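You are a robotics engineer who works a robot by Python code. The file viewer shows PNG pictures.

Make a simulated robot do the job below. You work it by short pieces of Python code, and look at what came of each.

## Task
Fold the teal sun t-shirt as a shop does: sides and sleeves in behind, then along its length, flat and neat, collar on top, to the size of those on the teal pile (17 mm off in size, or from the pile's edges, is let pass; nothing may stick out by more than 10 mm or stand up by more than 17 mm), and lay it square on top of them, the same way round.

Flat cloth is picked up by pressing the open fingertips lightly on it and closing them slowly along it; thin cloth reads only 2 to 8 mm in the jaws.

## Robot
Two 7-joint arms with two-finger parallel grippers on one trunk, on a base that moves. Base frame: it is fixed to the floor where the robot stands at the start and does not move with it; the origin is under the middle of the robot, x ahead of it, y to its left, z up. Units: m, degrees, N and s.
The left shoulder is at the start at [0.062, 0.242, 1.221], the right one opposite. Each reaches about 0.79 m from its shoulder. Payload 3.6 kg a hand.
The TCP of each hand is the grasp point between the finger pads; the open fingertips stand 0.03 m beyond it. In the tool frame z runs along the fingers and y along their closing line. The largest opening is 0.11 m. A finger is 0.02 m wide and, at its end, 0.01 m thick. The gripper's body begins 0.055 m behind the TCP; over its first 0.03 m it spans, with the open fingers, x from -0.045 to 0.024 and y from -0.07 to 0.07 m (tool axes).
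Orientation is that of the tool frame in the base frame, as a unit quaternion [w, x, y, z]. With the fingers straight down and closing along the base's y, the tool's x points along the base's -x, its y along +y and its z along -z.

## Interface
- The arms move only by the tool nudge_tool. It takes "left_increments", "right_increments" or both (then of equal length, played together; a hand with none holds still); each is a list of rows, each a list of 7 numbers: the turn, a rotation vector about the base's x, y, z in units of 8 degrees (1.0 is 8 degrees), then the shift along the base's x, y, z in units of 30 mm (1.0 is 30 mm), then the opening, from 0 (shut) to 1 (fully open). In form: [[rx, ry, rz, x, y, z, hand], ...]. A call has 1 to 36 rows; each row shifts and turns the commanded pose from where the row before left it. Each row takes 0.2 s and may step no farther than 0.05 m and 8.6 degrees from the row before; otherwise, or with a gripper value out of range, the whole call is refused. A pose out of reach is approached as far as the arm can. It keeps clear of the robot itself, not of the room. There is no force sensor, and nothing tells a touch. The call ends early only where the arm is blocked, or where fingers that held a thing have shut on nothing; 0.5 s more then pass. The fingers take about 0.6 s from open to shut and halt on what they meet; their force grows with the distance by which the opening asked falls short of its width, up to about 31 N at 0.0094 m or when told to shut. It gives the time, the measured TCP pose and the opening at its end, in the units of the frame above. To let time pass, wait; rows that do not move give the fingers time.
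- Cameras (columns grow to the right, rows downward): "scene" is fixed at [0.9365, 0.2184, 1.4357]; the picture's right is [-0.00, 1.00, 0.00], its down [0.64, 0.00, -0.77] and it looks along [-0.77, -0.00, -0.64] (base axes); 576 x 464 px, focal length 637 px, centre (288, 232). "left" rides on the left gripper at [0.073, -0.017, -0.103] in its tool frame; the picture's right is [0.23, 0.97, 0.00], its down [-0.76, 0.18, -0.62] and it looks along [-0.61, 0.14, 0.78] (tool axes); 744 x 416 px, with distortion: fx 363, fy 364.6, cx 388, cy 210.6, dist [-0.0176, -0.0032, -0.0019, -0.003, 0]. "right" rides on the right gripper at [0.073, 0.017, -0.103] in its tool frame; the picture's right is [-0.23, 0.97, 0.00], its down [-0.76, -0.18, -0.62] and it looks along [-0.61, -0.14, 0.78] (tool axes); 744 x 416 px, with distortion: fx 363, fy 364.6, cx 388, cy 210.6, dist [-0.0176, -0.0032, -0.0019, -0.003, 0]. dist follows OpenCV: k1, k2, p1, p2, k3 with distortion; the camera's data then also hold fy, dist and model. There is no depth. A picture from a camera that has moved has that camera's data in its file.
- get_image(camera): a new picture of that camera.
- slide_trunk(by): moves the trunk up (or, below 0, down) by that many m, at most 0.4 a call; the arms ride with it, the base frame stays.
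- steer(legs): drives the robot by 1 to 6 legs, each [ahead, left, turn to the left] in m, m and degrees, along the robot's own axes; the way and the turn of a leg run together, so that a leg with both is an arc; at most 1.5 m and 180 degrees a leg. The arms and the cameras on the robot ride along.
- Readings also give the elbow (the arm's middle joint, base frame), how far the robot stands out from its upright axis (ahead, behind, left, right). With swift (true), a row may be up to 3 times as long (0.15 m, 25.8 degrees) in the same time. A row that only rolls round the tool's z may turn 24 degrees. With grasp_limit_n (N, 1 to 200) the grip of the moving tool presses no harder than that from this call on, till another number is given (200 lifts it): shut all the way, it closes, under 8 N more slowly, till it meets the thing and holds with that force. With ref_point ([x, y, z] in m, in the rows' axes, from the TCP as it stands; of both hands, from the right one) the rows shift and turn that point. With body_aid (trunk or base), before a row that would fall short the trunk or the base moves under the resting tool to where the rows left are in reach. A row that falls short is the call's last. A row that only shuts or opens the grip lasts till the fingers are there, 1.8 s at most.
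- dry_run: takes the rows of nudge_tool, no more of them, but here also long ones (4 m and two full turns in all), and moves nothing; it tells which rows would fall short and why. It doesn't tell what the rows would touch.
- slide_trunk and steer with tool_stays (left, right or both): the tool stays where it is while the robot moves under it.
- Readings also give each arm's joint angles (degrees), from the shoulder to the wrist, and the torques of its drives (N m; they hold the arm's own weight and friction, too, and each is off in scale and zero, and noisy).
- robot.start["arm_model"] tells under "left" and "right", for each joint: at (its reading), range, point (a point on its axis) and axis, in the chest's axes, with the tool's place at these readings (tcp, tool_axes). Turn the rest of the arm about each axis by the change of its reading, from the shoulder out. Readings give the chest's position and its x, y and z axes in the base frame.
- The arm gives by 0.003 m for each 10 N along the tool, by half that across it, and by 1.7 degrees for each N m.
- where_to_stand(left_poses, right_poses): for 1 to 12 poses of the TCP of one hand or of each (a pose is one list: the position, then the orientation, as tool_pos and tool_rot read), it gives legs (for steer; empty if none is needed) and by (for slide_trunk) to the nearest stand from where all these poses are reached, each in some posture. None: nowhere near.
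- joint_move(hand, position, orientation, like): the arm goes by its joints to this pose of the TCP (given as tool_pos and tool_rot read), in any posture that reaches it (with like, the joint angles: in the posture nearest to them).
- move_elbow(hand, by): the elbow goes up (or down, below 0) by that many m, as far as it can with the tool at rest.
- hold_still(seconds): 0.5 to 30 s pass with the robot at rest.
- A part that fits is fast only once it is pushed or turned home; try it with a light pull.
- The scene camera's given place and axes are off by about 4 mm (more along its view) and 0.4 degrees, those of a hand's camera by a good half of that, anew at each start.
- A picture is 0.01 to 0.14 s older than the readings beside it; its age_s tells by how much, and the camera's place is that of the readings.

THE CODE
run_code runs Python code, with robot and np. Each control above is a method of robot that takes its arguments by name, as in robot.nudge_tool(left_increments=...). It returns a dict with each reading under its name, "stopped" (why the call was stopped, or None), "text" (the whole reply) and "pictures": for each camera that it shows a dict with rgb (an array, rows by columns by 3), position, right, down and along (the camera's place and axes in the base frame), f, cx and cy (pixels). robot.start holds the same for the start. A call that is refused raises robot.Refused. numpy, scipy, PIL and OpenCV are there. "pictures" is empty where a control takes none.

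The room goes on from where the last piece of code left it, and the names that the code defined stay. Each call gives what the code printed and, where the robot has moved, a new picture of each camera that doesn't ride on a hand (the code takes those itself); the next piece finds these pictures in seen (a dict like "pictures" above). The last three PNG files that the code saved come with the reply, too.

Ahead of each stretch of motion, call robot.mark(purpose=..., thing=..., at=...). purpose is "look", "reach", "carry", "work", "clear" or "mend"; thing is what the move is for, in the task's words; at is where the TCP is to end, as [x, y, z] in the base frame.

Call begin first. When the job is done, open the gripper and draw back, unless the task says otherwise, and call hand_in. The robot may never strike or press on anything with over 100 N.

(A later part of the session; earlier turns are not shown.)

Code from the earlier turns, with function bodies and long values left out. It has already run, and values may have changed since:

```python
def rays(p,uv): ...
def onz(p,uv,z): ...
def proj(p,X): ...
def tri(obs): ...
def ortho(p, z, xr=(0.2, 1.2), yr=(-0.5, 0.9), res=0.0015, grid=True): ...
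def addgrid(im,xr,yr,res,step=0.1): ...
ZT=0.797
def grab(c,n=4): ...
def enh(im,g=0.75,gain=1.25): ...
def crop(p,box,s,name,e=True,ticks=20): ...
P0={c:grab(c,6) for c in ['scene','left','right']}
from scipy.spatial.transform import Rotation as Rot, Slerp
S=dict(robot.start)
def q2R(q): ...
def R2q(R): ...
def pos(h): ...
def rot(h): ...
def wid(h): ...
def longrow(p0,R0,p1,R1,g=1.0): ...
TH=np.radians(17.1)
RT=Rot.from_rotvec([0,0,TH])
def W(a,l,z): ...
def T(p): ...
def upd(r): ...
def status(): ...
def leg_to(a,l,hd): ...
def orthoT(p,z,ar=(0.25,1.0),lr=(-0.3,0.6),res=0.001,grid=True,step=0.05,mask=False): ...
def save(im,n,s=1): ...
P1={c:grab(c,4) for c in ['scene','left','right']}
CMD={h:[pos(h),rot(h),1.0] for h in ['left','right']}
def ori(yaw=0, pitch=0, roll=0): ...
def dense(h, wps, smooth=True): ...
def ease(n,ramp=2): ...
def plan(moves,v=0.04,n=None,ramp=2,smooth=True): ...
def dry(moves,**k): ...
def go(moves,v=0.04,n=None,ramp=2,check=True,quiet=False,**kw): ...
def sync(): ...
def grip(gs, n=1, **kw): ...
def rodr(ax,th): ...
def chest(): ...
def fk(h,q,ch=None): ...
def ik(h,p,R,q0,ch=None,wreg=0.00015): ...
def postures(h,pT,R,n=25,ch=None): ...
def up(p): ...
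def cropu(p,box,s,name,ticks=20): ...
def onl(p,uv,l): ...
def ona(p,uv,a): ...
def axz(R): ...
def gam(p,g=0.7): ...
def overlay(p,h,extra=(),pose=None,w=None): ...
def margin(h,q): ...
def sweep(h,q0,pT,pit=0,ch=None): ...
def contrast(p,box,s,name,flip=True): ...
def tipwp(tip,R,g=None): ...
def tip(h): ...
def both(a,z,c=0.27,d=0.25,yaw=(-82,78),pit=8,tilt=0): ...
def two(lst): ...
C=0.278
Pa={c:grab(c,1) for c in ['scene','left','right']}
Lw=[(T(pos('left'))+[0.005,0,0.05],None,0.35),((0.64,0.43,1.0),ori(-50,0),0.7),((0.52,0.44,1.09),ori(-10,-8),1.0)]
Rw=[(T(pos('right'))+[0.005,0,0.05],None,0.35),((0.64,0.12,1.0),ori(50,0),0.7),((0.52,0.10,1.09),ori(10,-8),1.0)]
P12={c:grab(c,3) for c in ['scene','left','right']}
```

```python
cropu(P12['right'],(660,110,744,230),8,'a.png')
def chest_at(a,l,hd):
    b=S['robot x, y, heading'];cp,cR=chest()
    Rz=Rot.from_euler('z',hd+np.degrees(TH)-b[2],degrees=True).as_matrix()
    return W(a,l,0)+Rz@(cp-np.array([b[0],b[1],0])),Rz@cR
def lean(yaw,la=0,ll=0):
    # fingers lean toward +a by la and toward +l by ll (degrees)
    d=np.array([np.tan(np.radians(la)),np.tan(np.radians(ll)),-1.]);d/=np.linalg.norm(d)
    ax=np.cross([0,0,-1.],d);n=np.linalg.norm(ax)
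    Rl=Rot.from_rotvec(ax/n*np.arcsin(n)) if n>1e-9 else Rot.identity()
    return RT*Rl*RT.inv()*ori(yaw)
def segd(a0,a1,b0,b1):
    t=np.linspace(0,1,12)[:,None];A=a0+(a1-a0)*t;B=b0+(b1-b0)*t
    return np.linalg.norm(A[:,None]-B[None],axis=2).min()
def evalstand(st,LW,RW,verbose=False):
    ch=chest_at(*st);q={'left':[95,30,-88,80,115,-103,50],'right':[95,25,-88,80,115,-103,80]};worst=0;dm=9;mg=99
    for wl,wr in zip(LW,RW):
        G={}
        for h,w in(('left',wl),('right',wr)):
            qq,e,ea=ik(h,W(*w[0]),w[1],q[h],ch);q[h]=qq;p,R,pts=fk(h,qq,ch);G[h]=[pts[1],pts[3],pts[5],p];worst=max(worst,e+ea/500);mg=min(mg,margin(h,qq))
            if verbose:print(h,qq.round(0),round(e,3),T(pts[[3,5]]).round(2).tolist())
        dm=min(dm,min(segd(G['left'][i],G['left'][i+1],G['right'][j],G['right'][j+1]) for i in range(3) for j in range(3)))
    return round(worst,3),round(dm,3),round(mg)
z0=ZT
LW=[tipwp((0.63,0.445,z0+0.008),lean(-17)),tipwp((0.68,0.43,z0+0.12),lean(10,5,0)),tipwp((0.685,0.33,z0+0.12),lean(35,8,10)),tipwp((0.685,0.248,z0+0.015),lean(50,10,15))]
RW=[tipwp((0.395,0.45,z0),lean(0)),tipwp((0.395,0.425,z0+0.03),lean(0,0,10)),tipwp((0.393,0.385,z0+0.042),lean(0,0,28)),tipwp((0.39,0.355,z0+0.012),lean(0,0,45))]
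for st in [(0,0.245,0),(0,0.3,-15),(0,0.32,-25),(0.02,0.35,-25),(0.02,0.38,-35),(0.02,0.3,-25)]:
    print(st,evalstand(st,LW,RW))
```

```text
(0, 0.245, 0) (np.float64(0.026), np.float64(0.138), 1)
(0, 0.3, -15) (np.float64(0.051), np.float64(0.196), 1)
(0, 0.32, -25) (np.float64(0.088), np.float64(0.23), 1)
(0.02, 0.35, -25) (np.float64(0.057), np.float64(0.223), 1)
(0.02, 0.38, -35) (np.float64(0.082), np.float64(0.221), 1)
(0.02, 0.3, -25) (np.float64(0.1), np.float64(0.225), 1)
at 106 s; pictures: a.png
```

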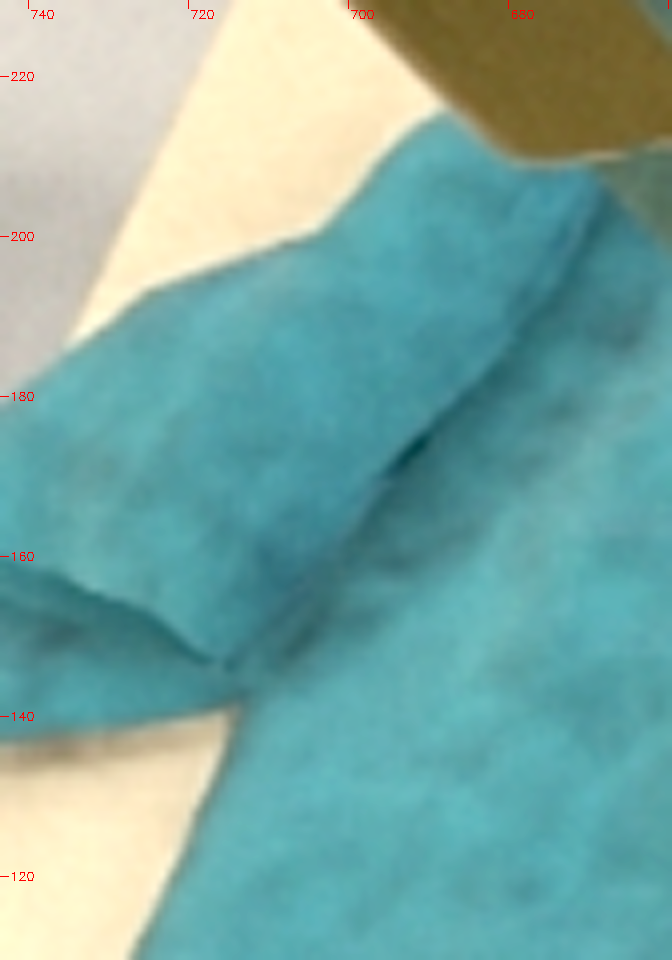

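```python
for nm,u0,u1 in [('tip',(381.5,154),(715,146.5)),('armpit',(382.5,149.5),(714,140.5))]:
    X,e=tri([(P12['left'],u0),(P12['right'],u1)]);print(nm,T(X).round(4),e)
X,e=tri([(P12['left'],(79.5,118)),(P12['right'],(428,134))]);print('r armpit',T(X).round(4),e)
print(evalstand((0,0.245,0),LW,RW,True))
print(evalstand((0.02,0.35,-25),LW,RW,True))
cropu(P12['left'],(20,90,130,230),7,'a.png')
```

```text
tip [0.6164 0.4469 0.8165] [array([-0.1,  1.3]), array([ 0.1, -1.3])]
armpit [0.6123 0.448  0.8112] [array([-0. ,  0.6]), array([ 0.1, -0.6])]
r armpit [0.5895 0.131  0.8206] [array([0.1, 2. ]), array([ 0. , -1.8])]
left [  93.   26.  -88.   63.  114. -100.   51.] 0.0 [[0.39, 0.6, 1.06], [0.63, 0.45, 1.02]]
right [  85.  -22.  -90.   67.  107. -107.  124.] 0.012 [[0.36, 0.15, 1.03], [0.39, 0.43, 1.02]]
left [ 105.   19.  -89.   51.  122. -107.   76.] 0.0 [[0.4, 0.56, 1.12], [0.66, 0.43, 1.13]]
right [  85.  -13.  -86.   82.  104. -103.  125.] 0.0 [[0.38, 0.1, 1.02], [0.4, 0.39, 1.04]]
left [ 107.   -3.  -96.   34.  120. -108.  106.] 0.0 [[0.41, 0.44, 1.13], [0.65, 0.29, 1.13]]
right [ 75.   6. -78. 104.  91. -91. 119.] 0.0 [[0.38, 0.0, 0.97], [0.39, 0.28, 1.03]]
left [ 94. -22. -99.  12. 105. -96. 116.] 0.022 [[0.37, 0.34, 1.06], [0.62, 0.21, 1.02]]
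right [ 59.  19. -72. 112.  79. -71. 100.] 0.0 [[0.32, -0.08, 0.91], [0.39, 0.2, 0.96]]
(np.float64(0.026), np.float64(0.138), 1)
left [ 92.  60. -92.  98. 112. -96.  75.] 0.0 [[0.48, 0.69, 1.08], [0.63, 0.45, 1.02]]
right [  78.  -22.  -90.   83.  102. -112.  115.] 0.048 [[0.29, 0.11, 0.99], [0.38, 0.39, 1.01]]
left [ 108.   56.  -94.   91.  123. -107.  104.] 0.0 [[0.49, 0.66, 1.13], [0.66, 0.43, 1.13]]
right [  86.  -22.  -90.   82.  107. -101.  110.] 0.003 [[0.31, 0.11, 1.03], [0.39, 0.38, 1.04]]
left [ 113.   34. -103.   78.  125. -110.  139.] 0.0 [[0.52, 0.55, 1.15], [0.66, 0.29, 1.13]]
right [ 76.  -5. -81.  97. 100. -91.  99.] 0.0 [[0.28, 0.02, 0.98], [0.39, 0.28, 1.03]]
left [ 101.   13. -108.   55.  116. -102.  150.] 0.0 [[0.51, 0.43, 1.09], [0.65, 0.19, 1.02]]
right [ 61.   8. -74. 101.  97. -79.  77.] 0.0 [[0.22, -0.02, 0.91], [0.39, 0.2, 0.96]]
(np.float64(0.057), np.float64(0.223), 1)
at 106 s; pictures: a.png
```

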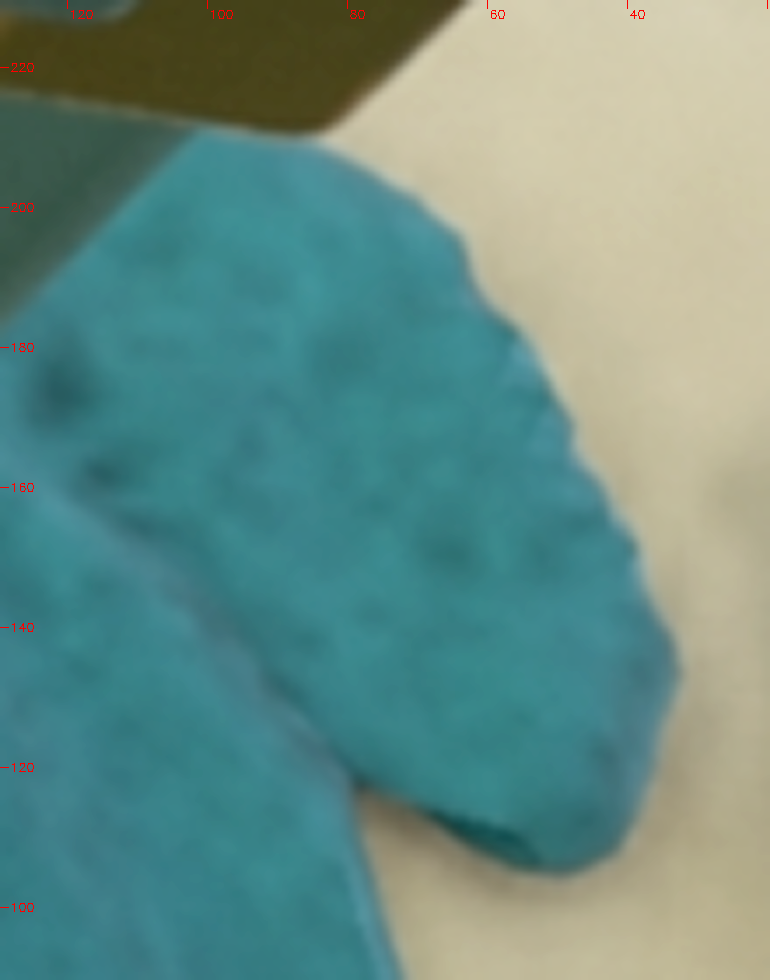

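```python
z0=0.802
LW=[tipwp((0.635,0.445,z0+0.008),lean(-17)),tipwp((0.68,0.43,z0+0.12),lean(10,8,0)),tipwp((0.685,0.33,z0+0.12),lean(35,12,0)),tipwp((0.685,0.248,z0+0.015),lean(50,15,5))]
RW=[tipwp((0.395,0.45,z0),lean(0)),tipwp((0.395,0.425,z0+0.03),lean(0,0,10)),tipwp((0.393,0.385,z0+0.042),lean(0,0,28)),tipwp((0.39,0.355,z0+0.012),lean(0,0,45))]
RW2=[tipwp((0.69,0.10,z0),lean(0,10,0)),tipwp((0.695,0.13,z0+0.07),lean(0,10,-8)),tipwp((0.70,0.2,z0+0.09),lean(0,14,-20)),tipwp((0.705,0.29,z0+0.015),lean(0,20,-30))]
LW2=[tipwp((0.375,0.16,z0),lean(0)),tipwp((0.375,0.185,z0+0.03),lean(0,0,-10)),tipwp((0.377,0.22,z0+0.042),lean(0,0,-28)),tipwp((0.38,0.25,z0+0.012),lean(0,0,-45))]
for st in [(0,0.29,0),(0.03,0.29,0),(0.05,0.29,0),(0.03,0.31,-5),(0.03,0.27,5),(0.03,0.25,8)]:
    print(st,evalstand(st,LW,RW),evalstand(st,LW2,RW2))
```

```text
(0, 0.29, 0) (np.float64(0.013), np.float64(0.135), 1) (np.float64(0.048), np.float64(0.168), 1)
(0.03, 0.29, 0) (np.float64(0.0), np.float64(0.157), 6) (np.float64(0.027), np.float64(0.179), 1)
(0.05, 0.29, 0) (np.float64(0.0), np.float64(0.17), 6) (np.float64(0.014), np.float64(0.185), 1)
(0.03, 0.31, -5) (np.float64(0.0), np.float64(0.173), 4) (np.float64(0.041), np.float64(0.178), 1)
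(0.03, 0.27, 5) (np.float64(0.004), np.float64(0.139), 1) (np.float64(0.015), np.float64(0.177), 1)
(0.03, 0.25, 8) (np.float64(0.009), np.float64(0.123), 1) (np.float64(0.013), np.float64(0.179), 1)
at 106 s; pictures: none, as the robot has not moved
```

```python
print('near right foot',T(onz(P0['right'],(297,48),0)).round(3),T(onz(P1['right'],(176,40),0)).round(3))
print('far left foot',T(onz(P1['left'],(322,122),0)).round(3))
print('near left leg',ona(P1['right'],[(525,2),(545,12),(480,2)],0.36).round(3))
def shifted(ws,d): return [(np.array(w[0])-d,)+tuple(w[1:]) for w in ws]
def above(w,h=0.08): return (np.array(w[0])+[0,0,h],)+tuple(w[1:])
RW2[-1]=tipwp((0.705,0.29,z0+0.015),lean(0,28,-25))
for st in [(0.05,0.285),(0.04,0.29),(0.03,0.29)]:
    d=np.array([st[0]-0.001,st[1]-0.245,0]);print(st)
    dry({'left':shifted([above(LW[0])]+LW,d),'right':shifted([above(RW[0])]+RW,d)})
    dry({'left':shifted([above(LW2[0])]+LW2,d),'right':shifted([above(RW2[0])]+RW2,d)})
```

```text
near right foot [[ 0.34  -0.433  0.   ]] [[ 0.349 -0.428  0.   ]]
far left foot [[0.884 0.484 0.   ]]
near left leg [[0.36  0.485 0.538]
 [0.36  0.489 0.626]
 [0.36  0.427 0.459]]
(0.05, 0.285)
dry 30 rows: every row is in reach
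dry 27 rows: every row is in reach
(0.04, 0.29)
dry 30 rows: every row is in reach
dry 27 rows: every row is in reach
(0.03, 0.29)
dry 30 rows: every row is in reach
dry 27 rows: every row is in reach
at 106 s; pictures: scene
```

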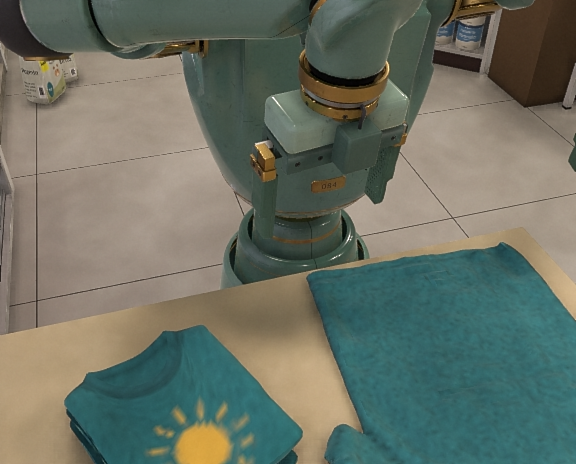

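```python
robot.mark(purpose='reach',thing='left side of the teal sun t-shirt',at=W(0.635,0.445,0.89).tolist())
r=upd(robot.steer(legs=[leg_to(0.03,0.29,0)]));sync();status();print(S['stands out'])
r=go({'left':[((0.60,0.46,0.98),lean(-14),0.6),tipwp((0.632,0.445,0.86),lean(-17),0.42)],
      'right':[((0.43,0.36,1.0),lean(0),0.7),tipwp((0.395,0.455,0.85),lean(0),0.42)]},v=0.046)
P13={c:grab(c,3) for c in ['scene','left','right']}
save(up(P13['left']),'a.png',1.8);save(up(P13['right']),'b.png',1.8)
save(np.hstack([orthoT(P13['left'],0.812,(0.55,0.75),(0.36,0.56),0.0003,step=0.02),orthoT(P13['right'],0.806,(0.30,0.50),(0.36,0.56),0.0003,step=0.02)]),'c.png')
```

```text
left T [0.5507 0.4818 1.0887] w 0.1086 z [-0.13  0.03 -0.99] y [0.18 0.98 0.  ] q [131.3, 33.2, -102.5, 84.8, 163.6, -127.4, 86.0] elb [0.37 0.68 1.24]
right T [0.5485 0.1412 1.0886] w 0.1083 z [-0.13 -0.03 -0.99] y [-0.17  0.99 -0.  ] q [127.4, 28.0, -96.4, 83.5, 163.7, -130.1, 94.2] elb [ 0.39 -0.07  1.23]
base [0.023 0.285] 0.2 chest [0.108 0.289 1.114] trunk [-0.227, 0.536] stopped None t 107.3
[0.6, 0.3, 0.46, 0.43]
dry 12 rows: every row is in reach
left err mm [-0.2  0.4 -0.3] deg 0.3
right err mm [ 0.3  0.3 -0.3] deg 0.4
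left T [0.6318 0.4454 0.8877] w 0.0476 z [-0.  0. -1.] y [0.29 0.96 0.  ] q [102.0, 25.6, -94.5, 74.3, 122.9, -103.0, 63.8] elb [0.42 0.64 1.1 ]
right T [0.3953 0.4553 0.8777] w 0.046 z [-0.01  0.   -1.  ] y [-0.  1.  0.] q [110.0, -18.5, -103.8, 82.8, 125.5, -89.2, 125.5] elb [0.41 0.17 1.14]
base [0.023 0.285] 0.2 chest [0.108 0.29  1.113] trunk [-0.227, 0.536] stopped None t 110.2
at 110 s; pictures: scene, a.png, b.png, c.png
```

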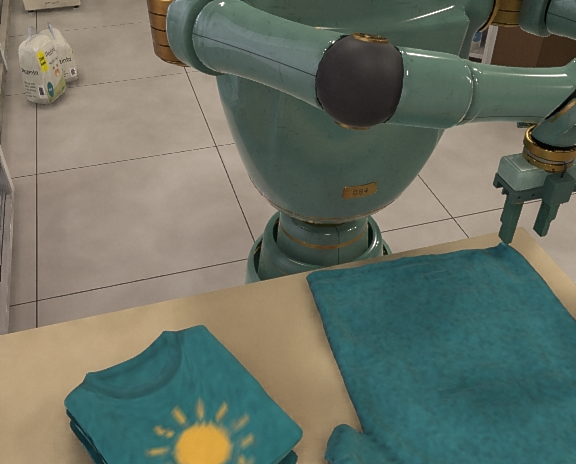

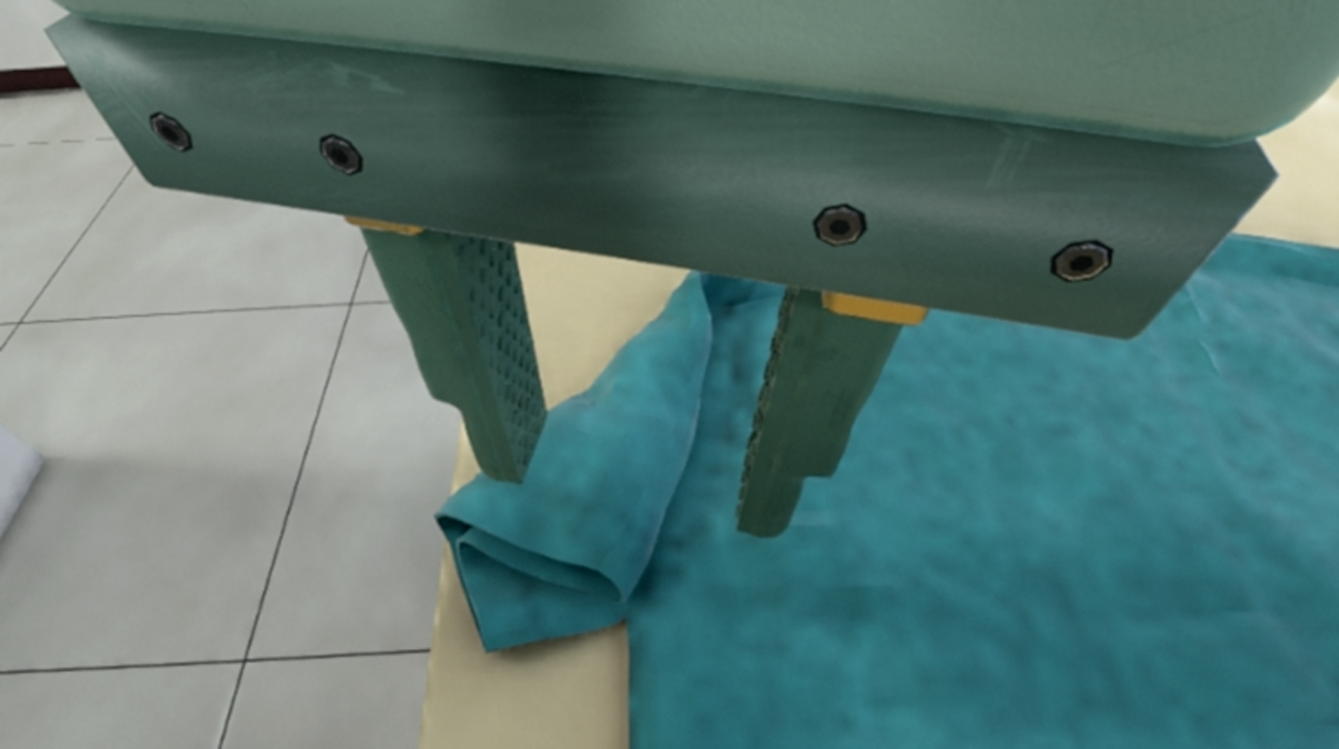

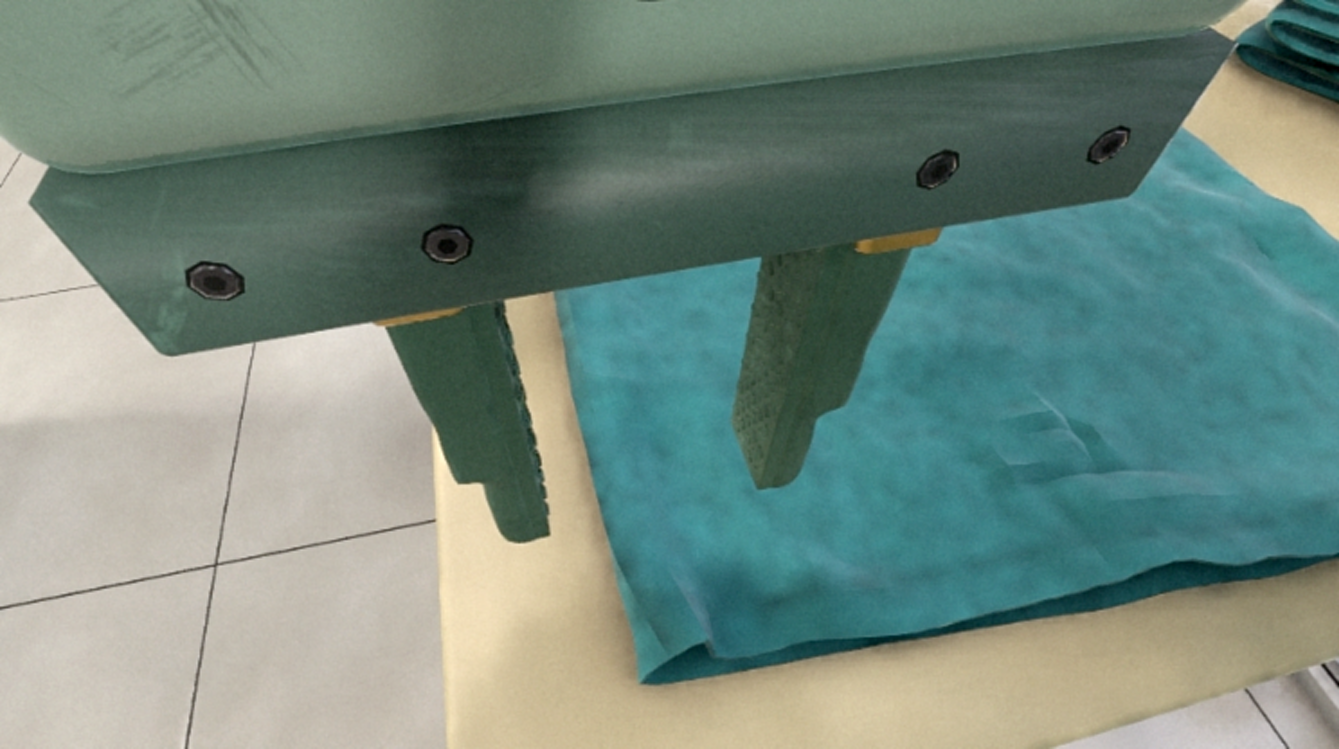

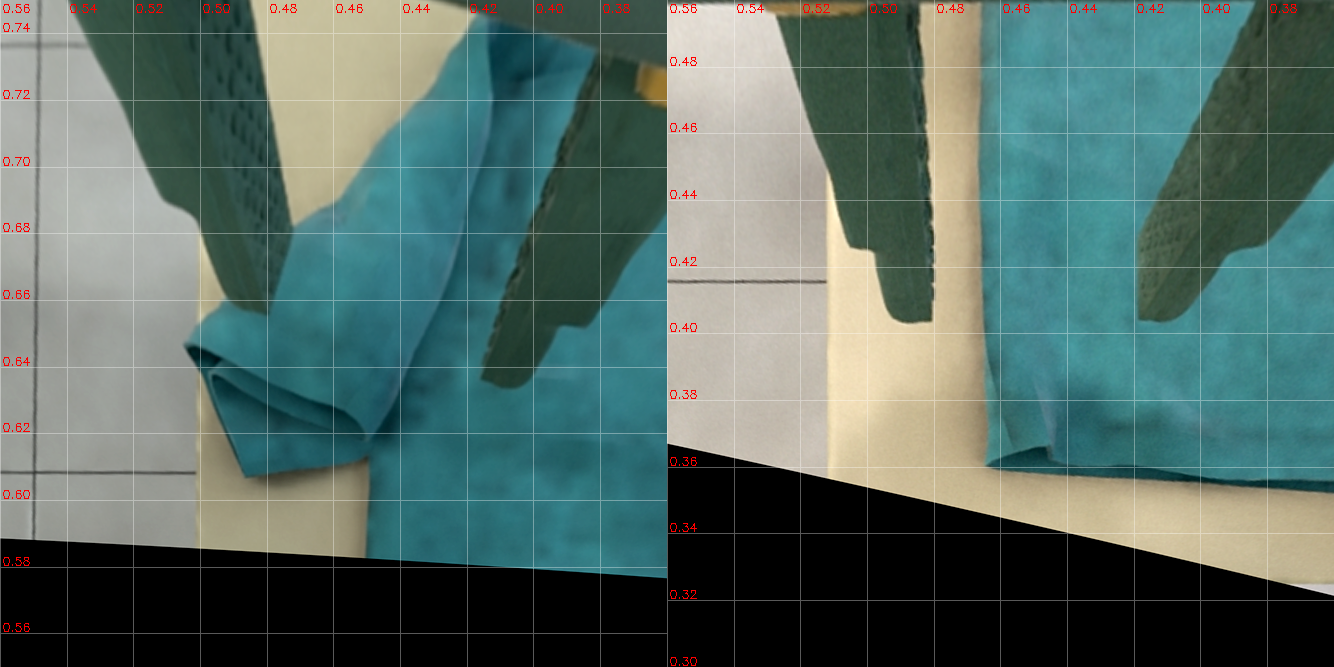

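```python
def fl(x,y,s): return (744-(x+0.5)/s-0.5,416-(y+0.5)/s-0.5)
for nm,u0,u1 in [('bottom corner',(415.5,146.3),fl(487,651,1.8)),('armpit',(382.5,149.5),fl(627,619,1.8)),('tip',(381.5,154),fl(624,600,1.8)),('apex',(427.3,178.3),fl(436,517,1.8))]:
    X,e=tri([(P12['left'],u0),(P13['left'],u1)]);print(nm,T(X).round(4),e)
def tipw(tp,R,g=None): return (np.array(tp)-0.03*axz(R),R,g)
def tipz(h): return T(pos(h))+0.03*axz(rot(h))
robot.mark(purpose='reach',thing='left side of the teal sun t-shirt',at=W(0.392,0.457,0.83).tolist())
r=go({'right':[tipw((0.392,0.457,0.811),lean(0),0.40)],'left':[tipw((0.636,0.440,0.826),lean(-22),0.40)]},v=0.02,ramp=1)
print(S['right_joint torques'],S['left_joint torques'])
```

```text
bottom corner [0.6074 0.4862 0.8091] [array([0.5, 0.5]), array([-1.4, -1.1])]
armpit [0.6211 0.4491 0.7866] [array([ 0.1, -0.1]), array([-0.3,  0.2])]
tip [0.6313 0.4491 0.7748] [array([ 0.6, -0.3]), array([-1.2,  0.8])]
apex [0.6404 0.5011 0.8225] [array([-0.1,  0.4]), array([ 0.1, -0.8])]
dry 2 rows: every row is in reach
right err mm [-0.2  0.4 -0.8] deg 0.4
left err mm [-0.4  0.2 -0.4] deg 0.4
left T [0.6356 0.4402 0.8556] w 0.0444 z [ 0. -0. -1.] y [ 0.38  0.93 -0.  ] q [97.8, 24.2, -93.5, 72.0, 118.1, -99.9, 56.5] elb [0.42 0.63 1.08]
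right T [0.3918 0.4574 0.8402] w 0.043 z [-0.01  0.   -1.  ] y [-0.  1.  0.] q [105.5, -19.8, -107.1, 81.4, 120.7, -86.1, 124.8] elb [0.41 0.18 1.11]
base [0.023 0.285] 0.2 chest [0.108 0.29  1.113] trunk [-0.227, 0.536] stopped None t 111.2
[16.55, 0.63, 6.43, 0.16, 0.04, 0.03, 0.05] [22.75, 0.47, 5.64, 1.09, 0.03, -0.01, -0.07]
at 111 s; pictures: scene
```

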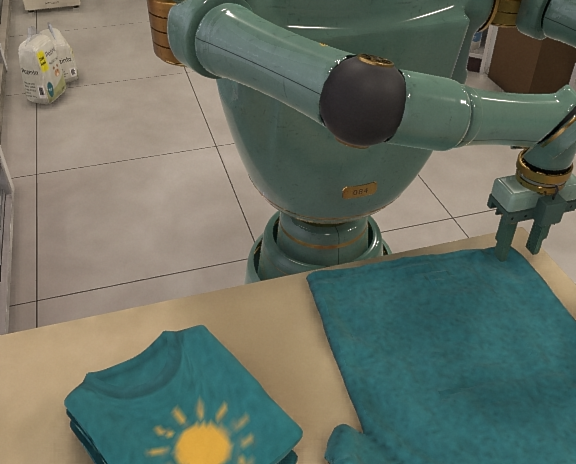

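```python
def jac_z(h):
    q=np.array(S[h+'_joint angles'],float);J=[]
    for i in range(7):
        d=np.zeros(7);d[i]=0.01;J.append((fk(h,q+d)[0]-fk(h,q)[0])[2]/np.radians(0.01))
    return np.array(J)
def feel(h,step=0.003,nmax=6,thr=0.0009):
    t0=np.array(S[h+'_joint torques']);J=jac_z(h);e0=pos(h)[2]-CMD[h][0][2]
    for i in range(nmax):
        go({h:[(T(CMD[h][0])-[0,0,step],)]},n=1,check=False,quiet=True)
        e=pos(h)[2]-CMD[h][0][2];F=-(np.array(S[h+'_joint torques'])-t0)@J/(J@J)
        print(h,'cmd tip z',round(CMD[h][0][2]-0.03,4),'meas',round(pos(h)[2]-0.03,4),'err mm',round(e*1000,1),'F',round(F,1),S[h+'_joint torques'])
        if e-e0>thr and F>2.0: break
feel('right',0.004,4)
Pa={c:grab(c,2) for c in ['left','right']}
cropu(gam(Pa['right']),(250,20,520,250),4,'a.png');cropu(gam(Pa['left']),(280,40,550,270),4,'b.png')
```

```text
right cmd tip z 0.807 meas 0.8069 err mm -0.1 F 1.2 [15.79, -0.11, 6.45, -0.31, 0.06, 0.04, 0.06]
right cmd tip z 0.803 meas 0.8032 err mm 0.2 F 1.1 [15.86, -0.31, 6.44, -0.35, 0.05, 0.01, 0.03]
right cmd tip z 0.799 meas 0.7999 err mm 0.9 F 6.0 [14.28, -0.36, 5.23, -0.62, 0.03, 0.01, -0.02]
at 113 s; pictures: scene, a.png, b.png
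```

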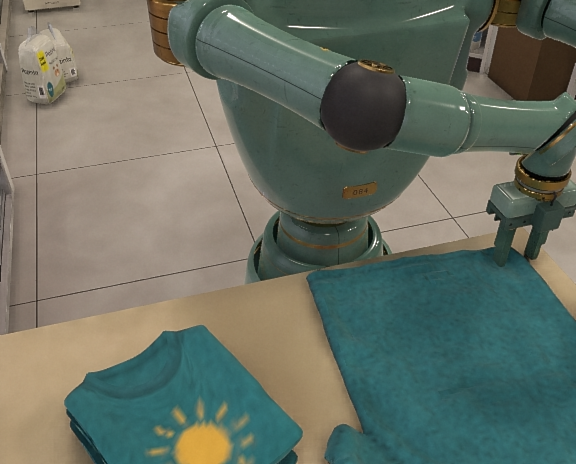

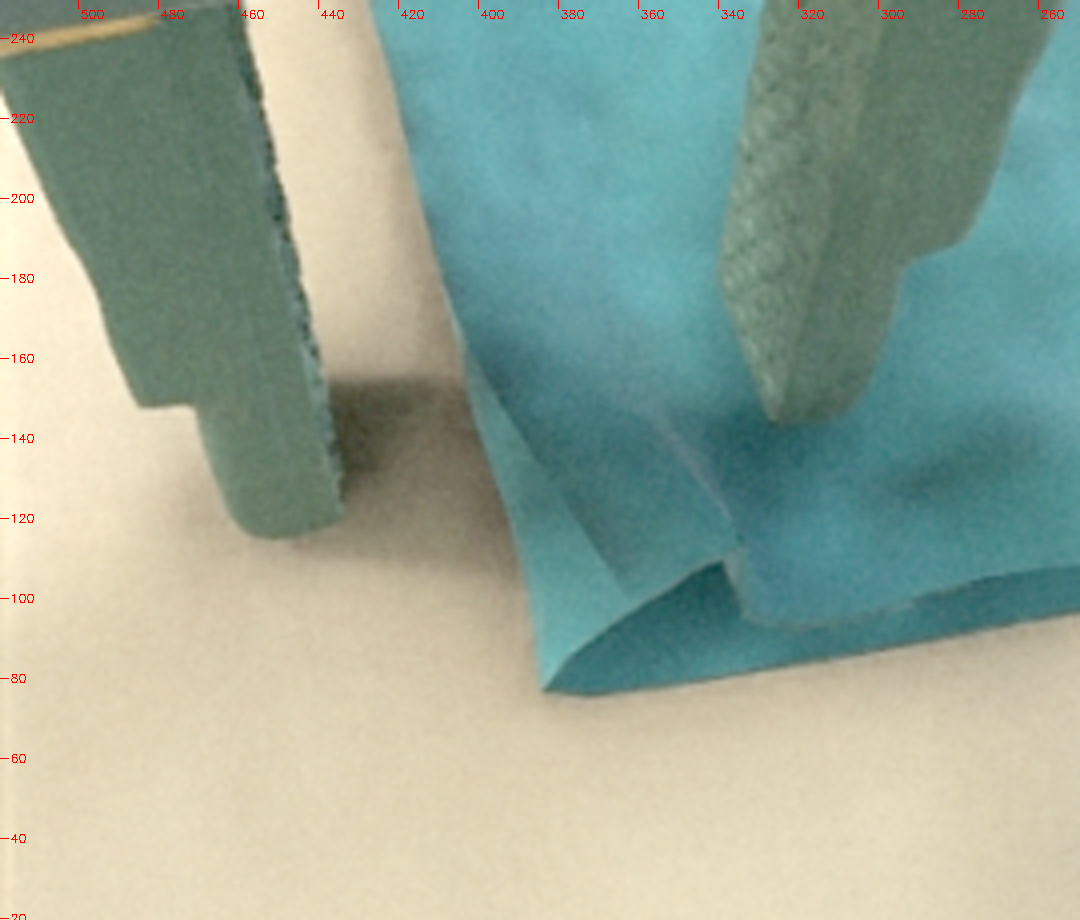

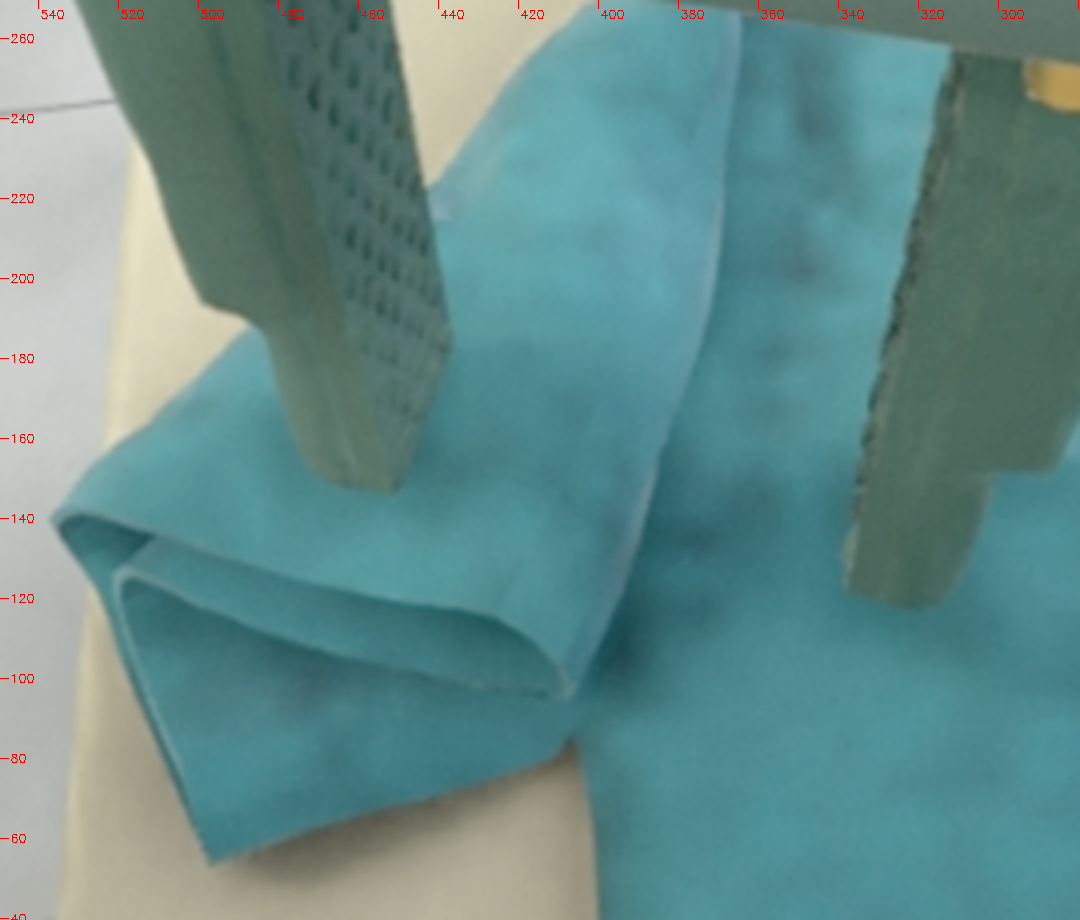

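```python
ZT=0.799
def axy(R): return (RT.inv()*R).as_matrix()[:,1]
pR=T(CMD['right'][0])
r=go({'right':[(pR+[0,-0.0195,0.0005],None,0.0)],'left':[tipw((0.635,0.442,0.806),lean(-22),0.36)]},n=5,ramp=0,check=False)
grip({'right':0.0})
Pa={c:grab(c,2) for c in ['left','right']}
cropu(gam(Pa['right']),(250,20,520,250),4,'a.png');cropu(gam(Pa['left']),(280,40,550,270),4,'b.png')
```

```text
right err mm [-0.8  0.9  0.9] deg 0.2
left err mm [-0.5  0.3  1. ] deg 0.3
left T [0.6345 0.4423 0.837 ] w 0.0384 z [ 0. -0. -1.] y [ 0.38  0.93 -0.  ] q [95.7, 24.2, -93.6, 71.5, 115.7, -97.9, 55.4] elb [0.42 0.63 1.07]
right T [0.3912 0.4384 0.8304] w 0.0028 z [-0. -0. -1.] y [-0.  1. -0.] q [105.2, -16.9, -108.5, 85.7, 118.4, -84.4, 125.9] elb [0.42 0.17 1.11]
base [0.023 0.285] 0.2 chest [0.108 0.29  1.113] trunk [-0.227, 0.536] stopped None t 114.4
grip {'right': 0.0028} None
at 115 s; pictures: scene, a.png, b.png
```

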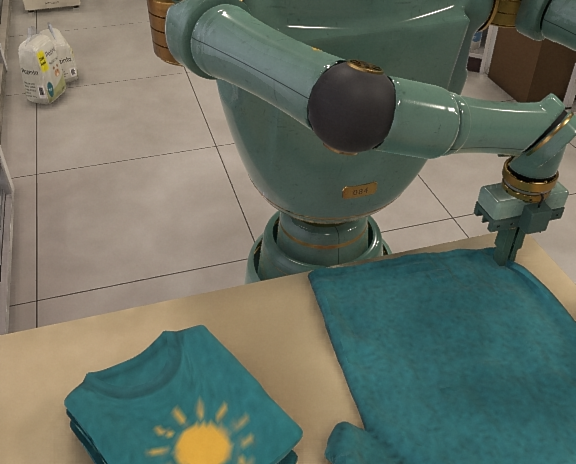

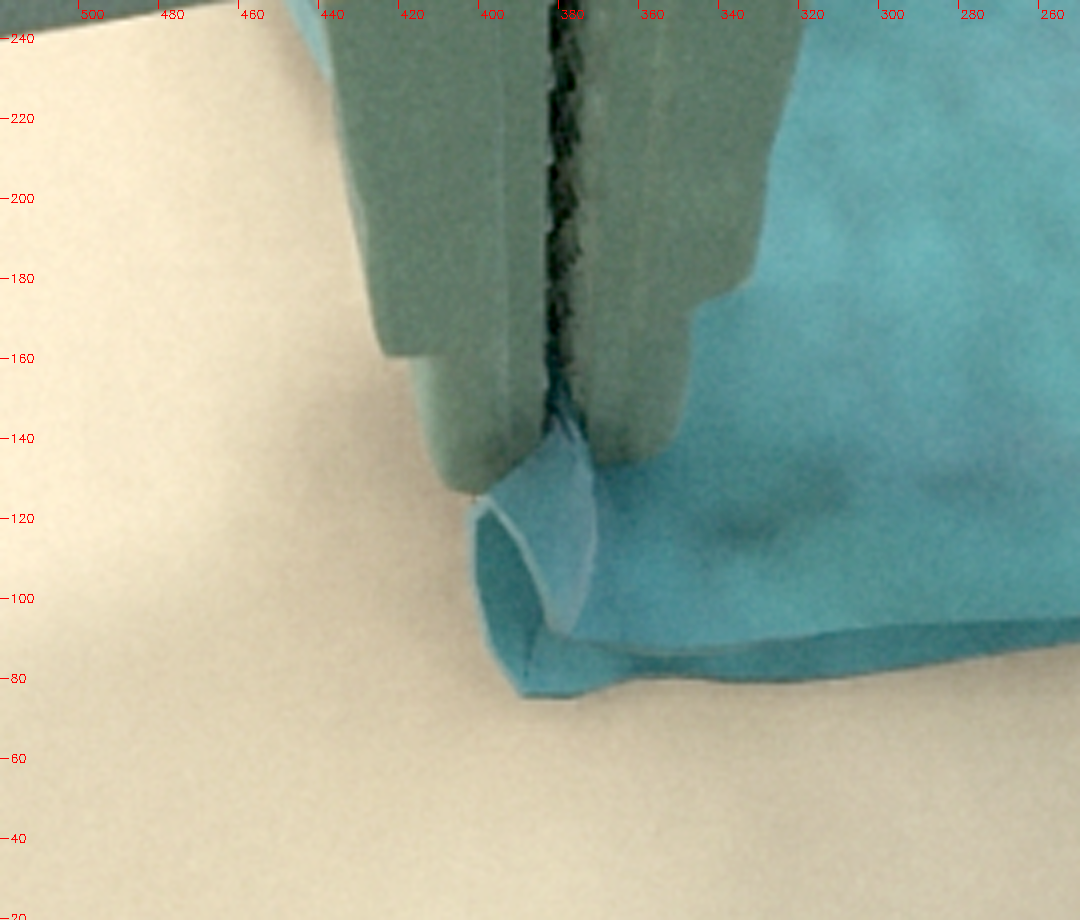

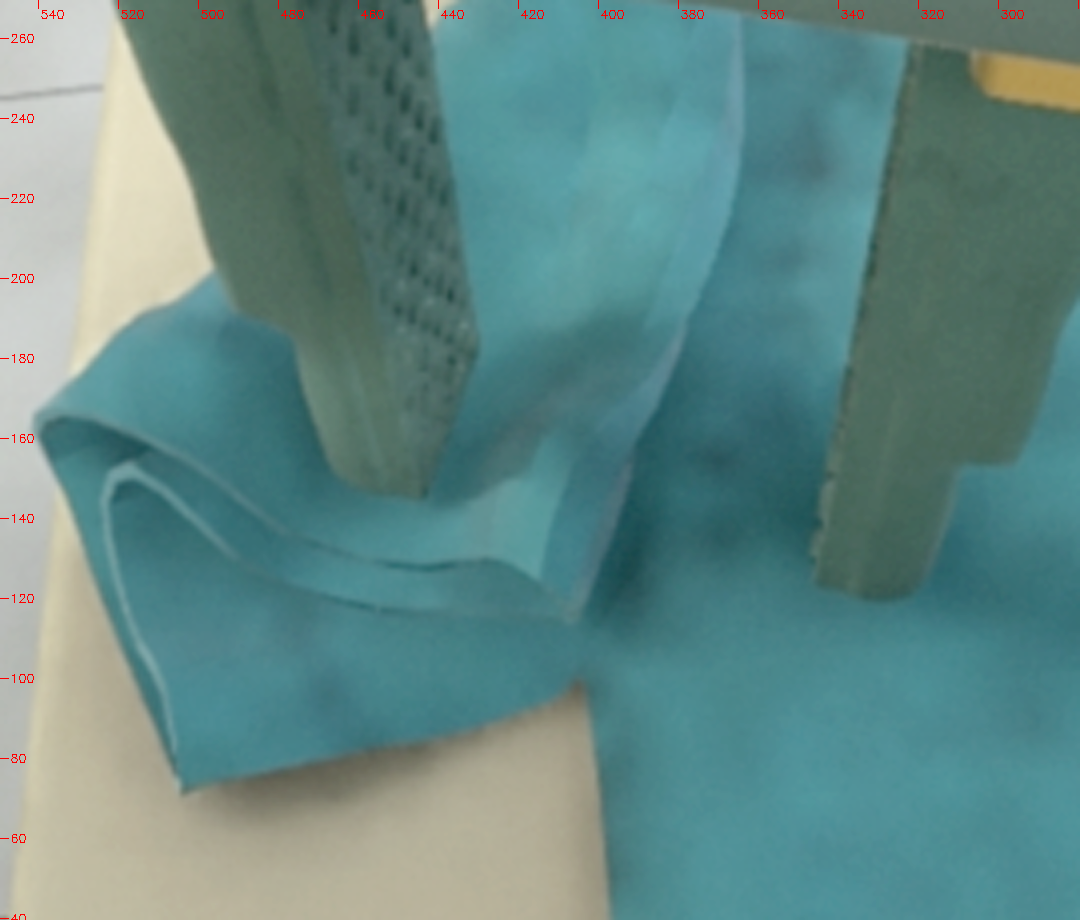

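```python
pL=T(CMD['left'][0]);yv=axy(CMD['left'][1])
r=go({'left':[(pL+0.0175*yv+[0,0,0.0015],None,0.0)]},n=4,ramp=0,check=False,quiet=True)
grip({'left':0.0})
Pb=grab('left',1)
robot.mark(purpose='work',thing='left side and sleeve of the teal sun t-shirt',at=W(0.68,0.25,0.845).tolist())
r=go({'left':[tipw((0.648,0.462,0.84),lean(-15)),tipw((0.668,0.458,0.895),lean(5,5,0))]},v=0.03,ramp=1)
Pa={c:grab(c,1) for c in ['left','right']}
cropu(gam(Pb),(280,40,550,270),3,'a.png');save(up(Pa['left']),'b.png',1.6);save(up(Pa['right']),'c.png',1.6)
```

```text
grip {'left': 0.0025} None
dry 7 rows: every row is in reach
left err mm [-0.3  0.5  0.5] deg 0.2
left T [0.6651 0.4585 0.9254] w 0.0025 z [ 0.09 -0.   -1.  ] y [-0.09  1.   -0.01] q [106.0, 25.1, -94.7, 69.4, 121.9, -101.5, 80.7] elb [0.42 0.64 1.12]
right T [0.3912 0.4385 0.8304] w 0.0028 z [-0. -0. -1.] y [-0.  1. -0.] q [105.2, -16.9, -108.5, 85.7, 118.4, -84.4, 125.9] elb [0.42 0.17 1.11]
base [0.023 0.285] 0.2 chest [0.108 0.29  1.113] trunk [-0.227, 0.536] stopped None t 118.0
at 118 s; pictures: scene, a.png, b.png, c.png
```

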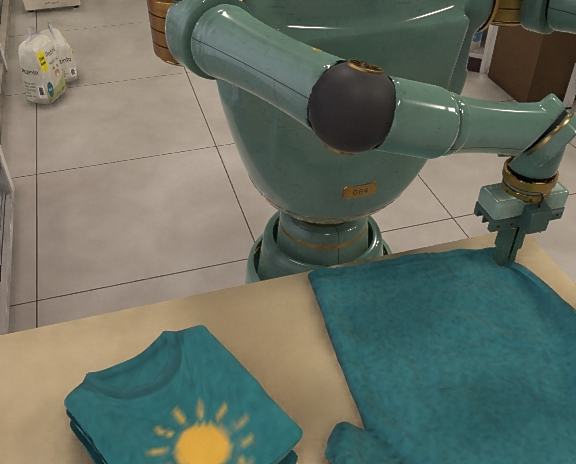

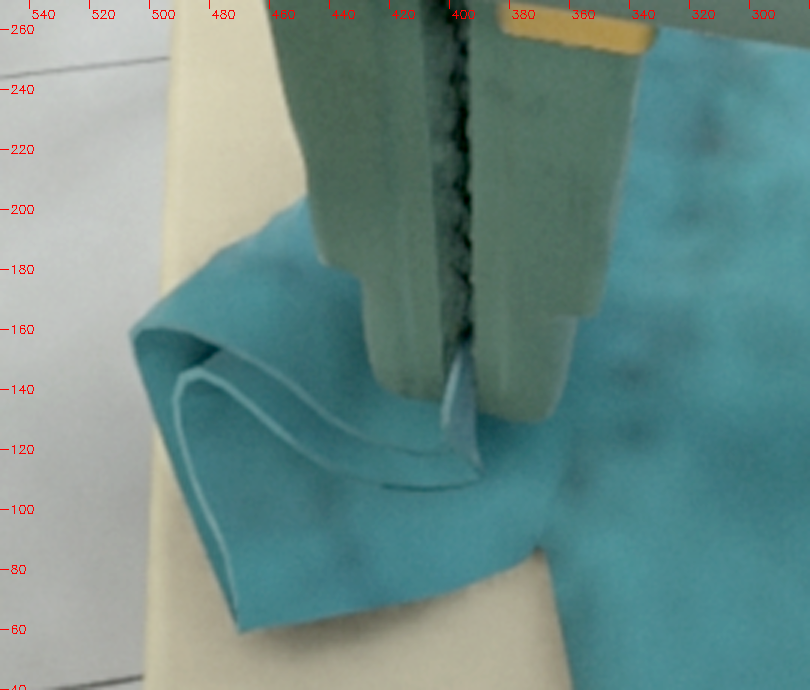

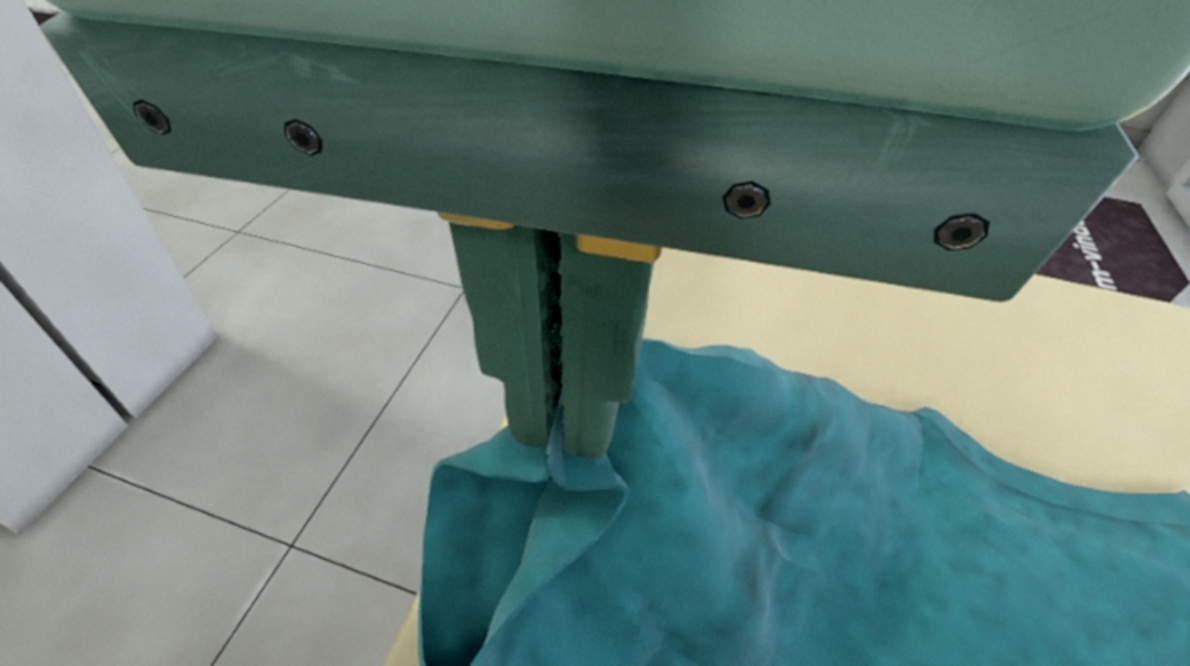

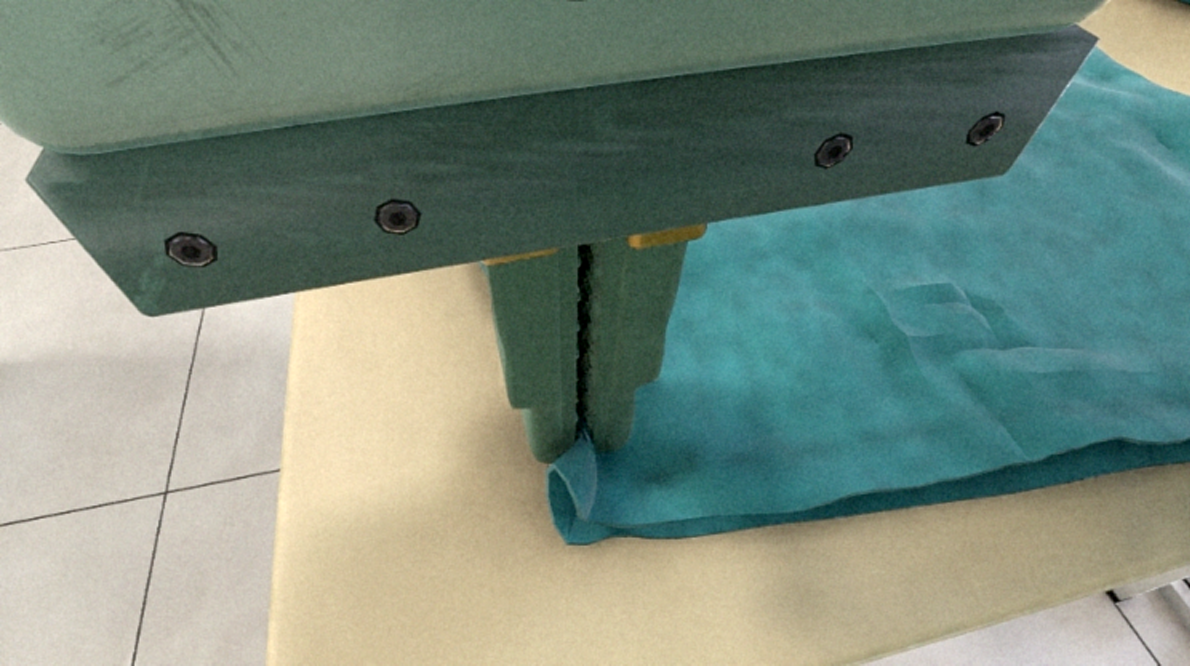

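```python
z0=ZT
mv={'left':[tipw((0.68,0.415,z0+0.125),lean(18,8,0)),tipw((0.686,0.34,z0+0.122),lean(34,12,0)),tipw((0.686,0.275,z0+0.072),lean(46,15,5)),tipw((0.685,0.241,z0+0.017),lean(52,16,8))],
    'right':[tipw((0.390,0.424,z0+0.028),lean(-3,0,10)),tipw((0.388,0.392,z0+0.04),lean(-3,0,25)),tipw((0.387,0.366,z0+0.028),lean(-3,0,38)),tipw((0.386,0.355,z0+0.014),lean(-3,0,45))]}
r=go(mv,v=0.026)
Pa={c:grab(c,1) for c in ['scene','left','right']}
save(orthoT(Pa['scene'],ZT+0.005,(0.28,0.72),(0.0,0.56),0.0006),'a.png');save(up(Pa['left']),'b.png',1.6);save(up(Pa['right']),'c.png',1.6)
```

```text
dry 15 rows: every row is in reach
left err mm [-0.7  0.3  0.5] deg 0.3
right err mm [-0.2  0.4 -0.1] deg 0.1
left T [0.6761 0.2373 0.8451] w 0.0025 z [ 0.28  0.13 -0.95] y [-0.77  0.63 -0.14] q [97.9, -19.7, -107.2, 28.0, 109.8, -88.0, 128.9] elb [0.41 0.4  1.08]
right T [0.3858 0.3342 0.8341] w 0.0025 z [ 0.    0.71 -0.71] y [0.05 0.71 0.71] q [84.2, 30.6, -100.6, 124.7, 68.8, -45.0, 116.2] elb [ 0.39 -0.09  1.01]
base [0.023 0.285] 0.2 chest [0.108 0.289 1.114] trunk [-0.227, 0.536] stopped None t 122.1
at 122 s; pictures: scene, a.png, b.png, c.png
```

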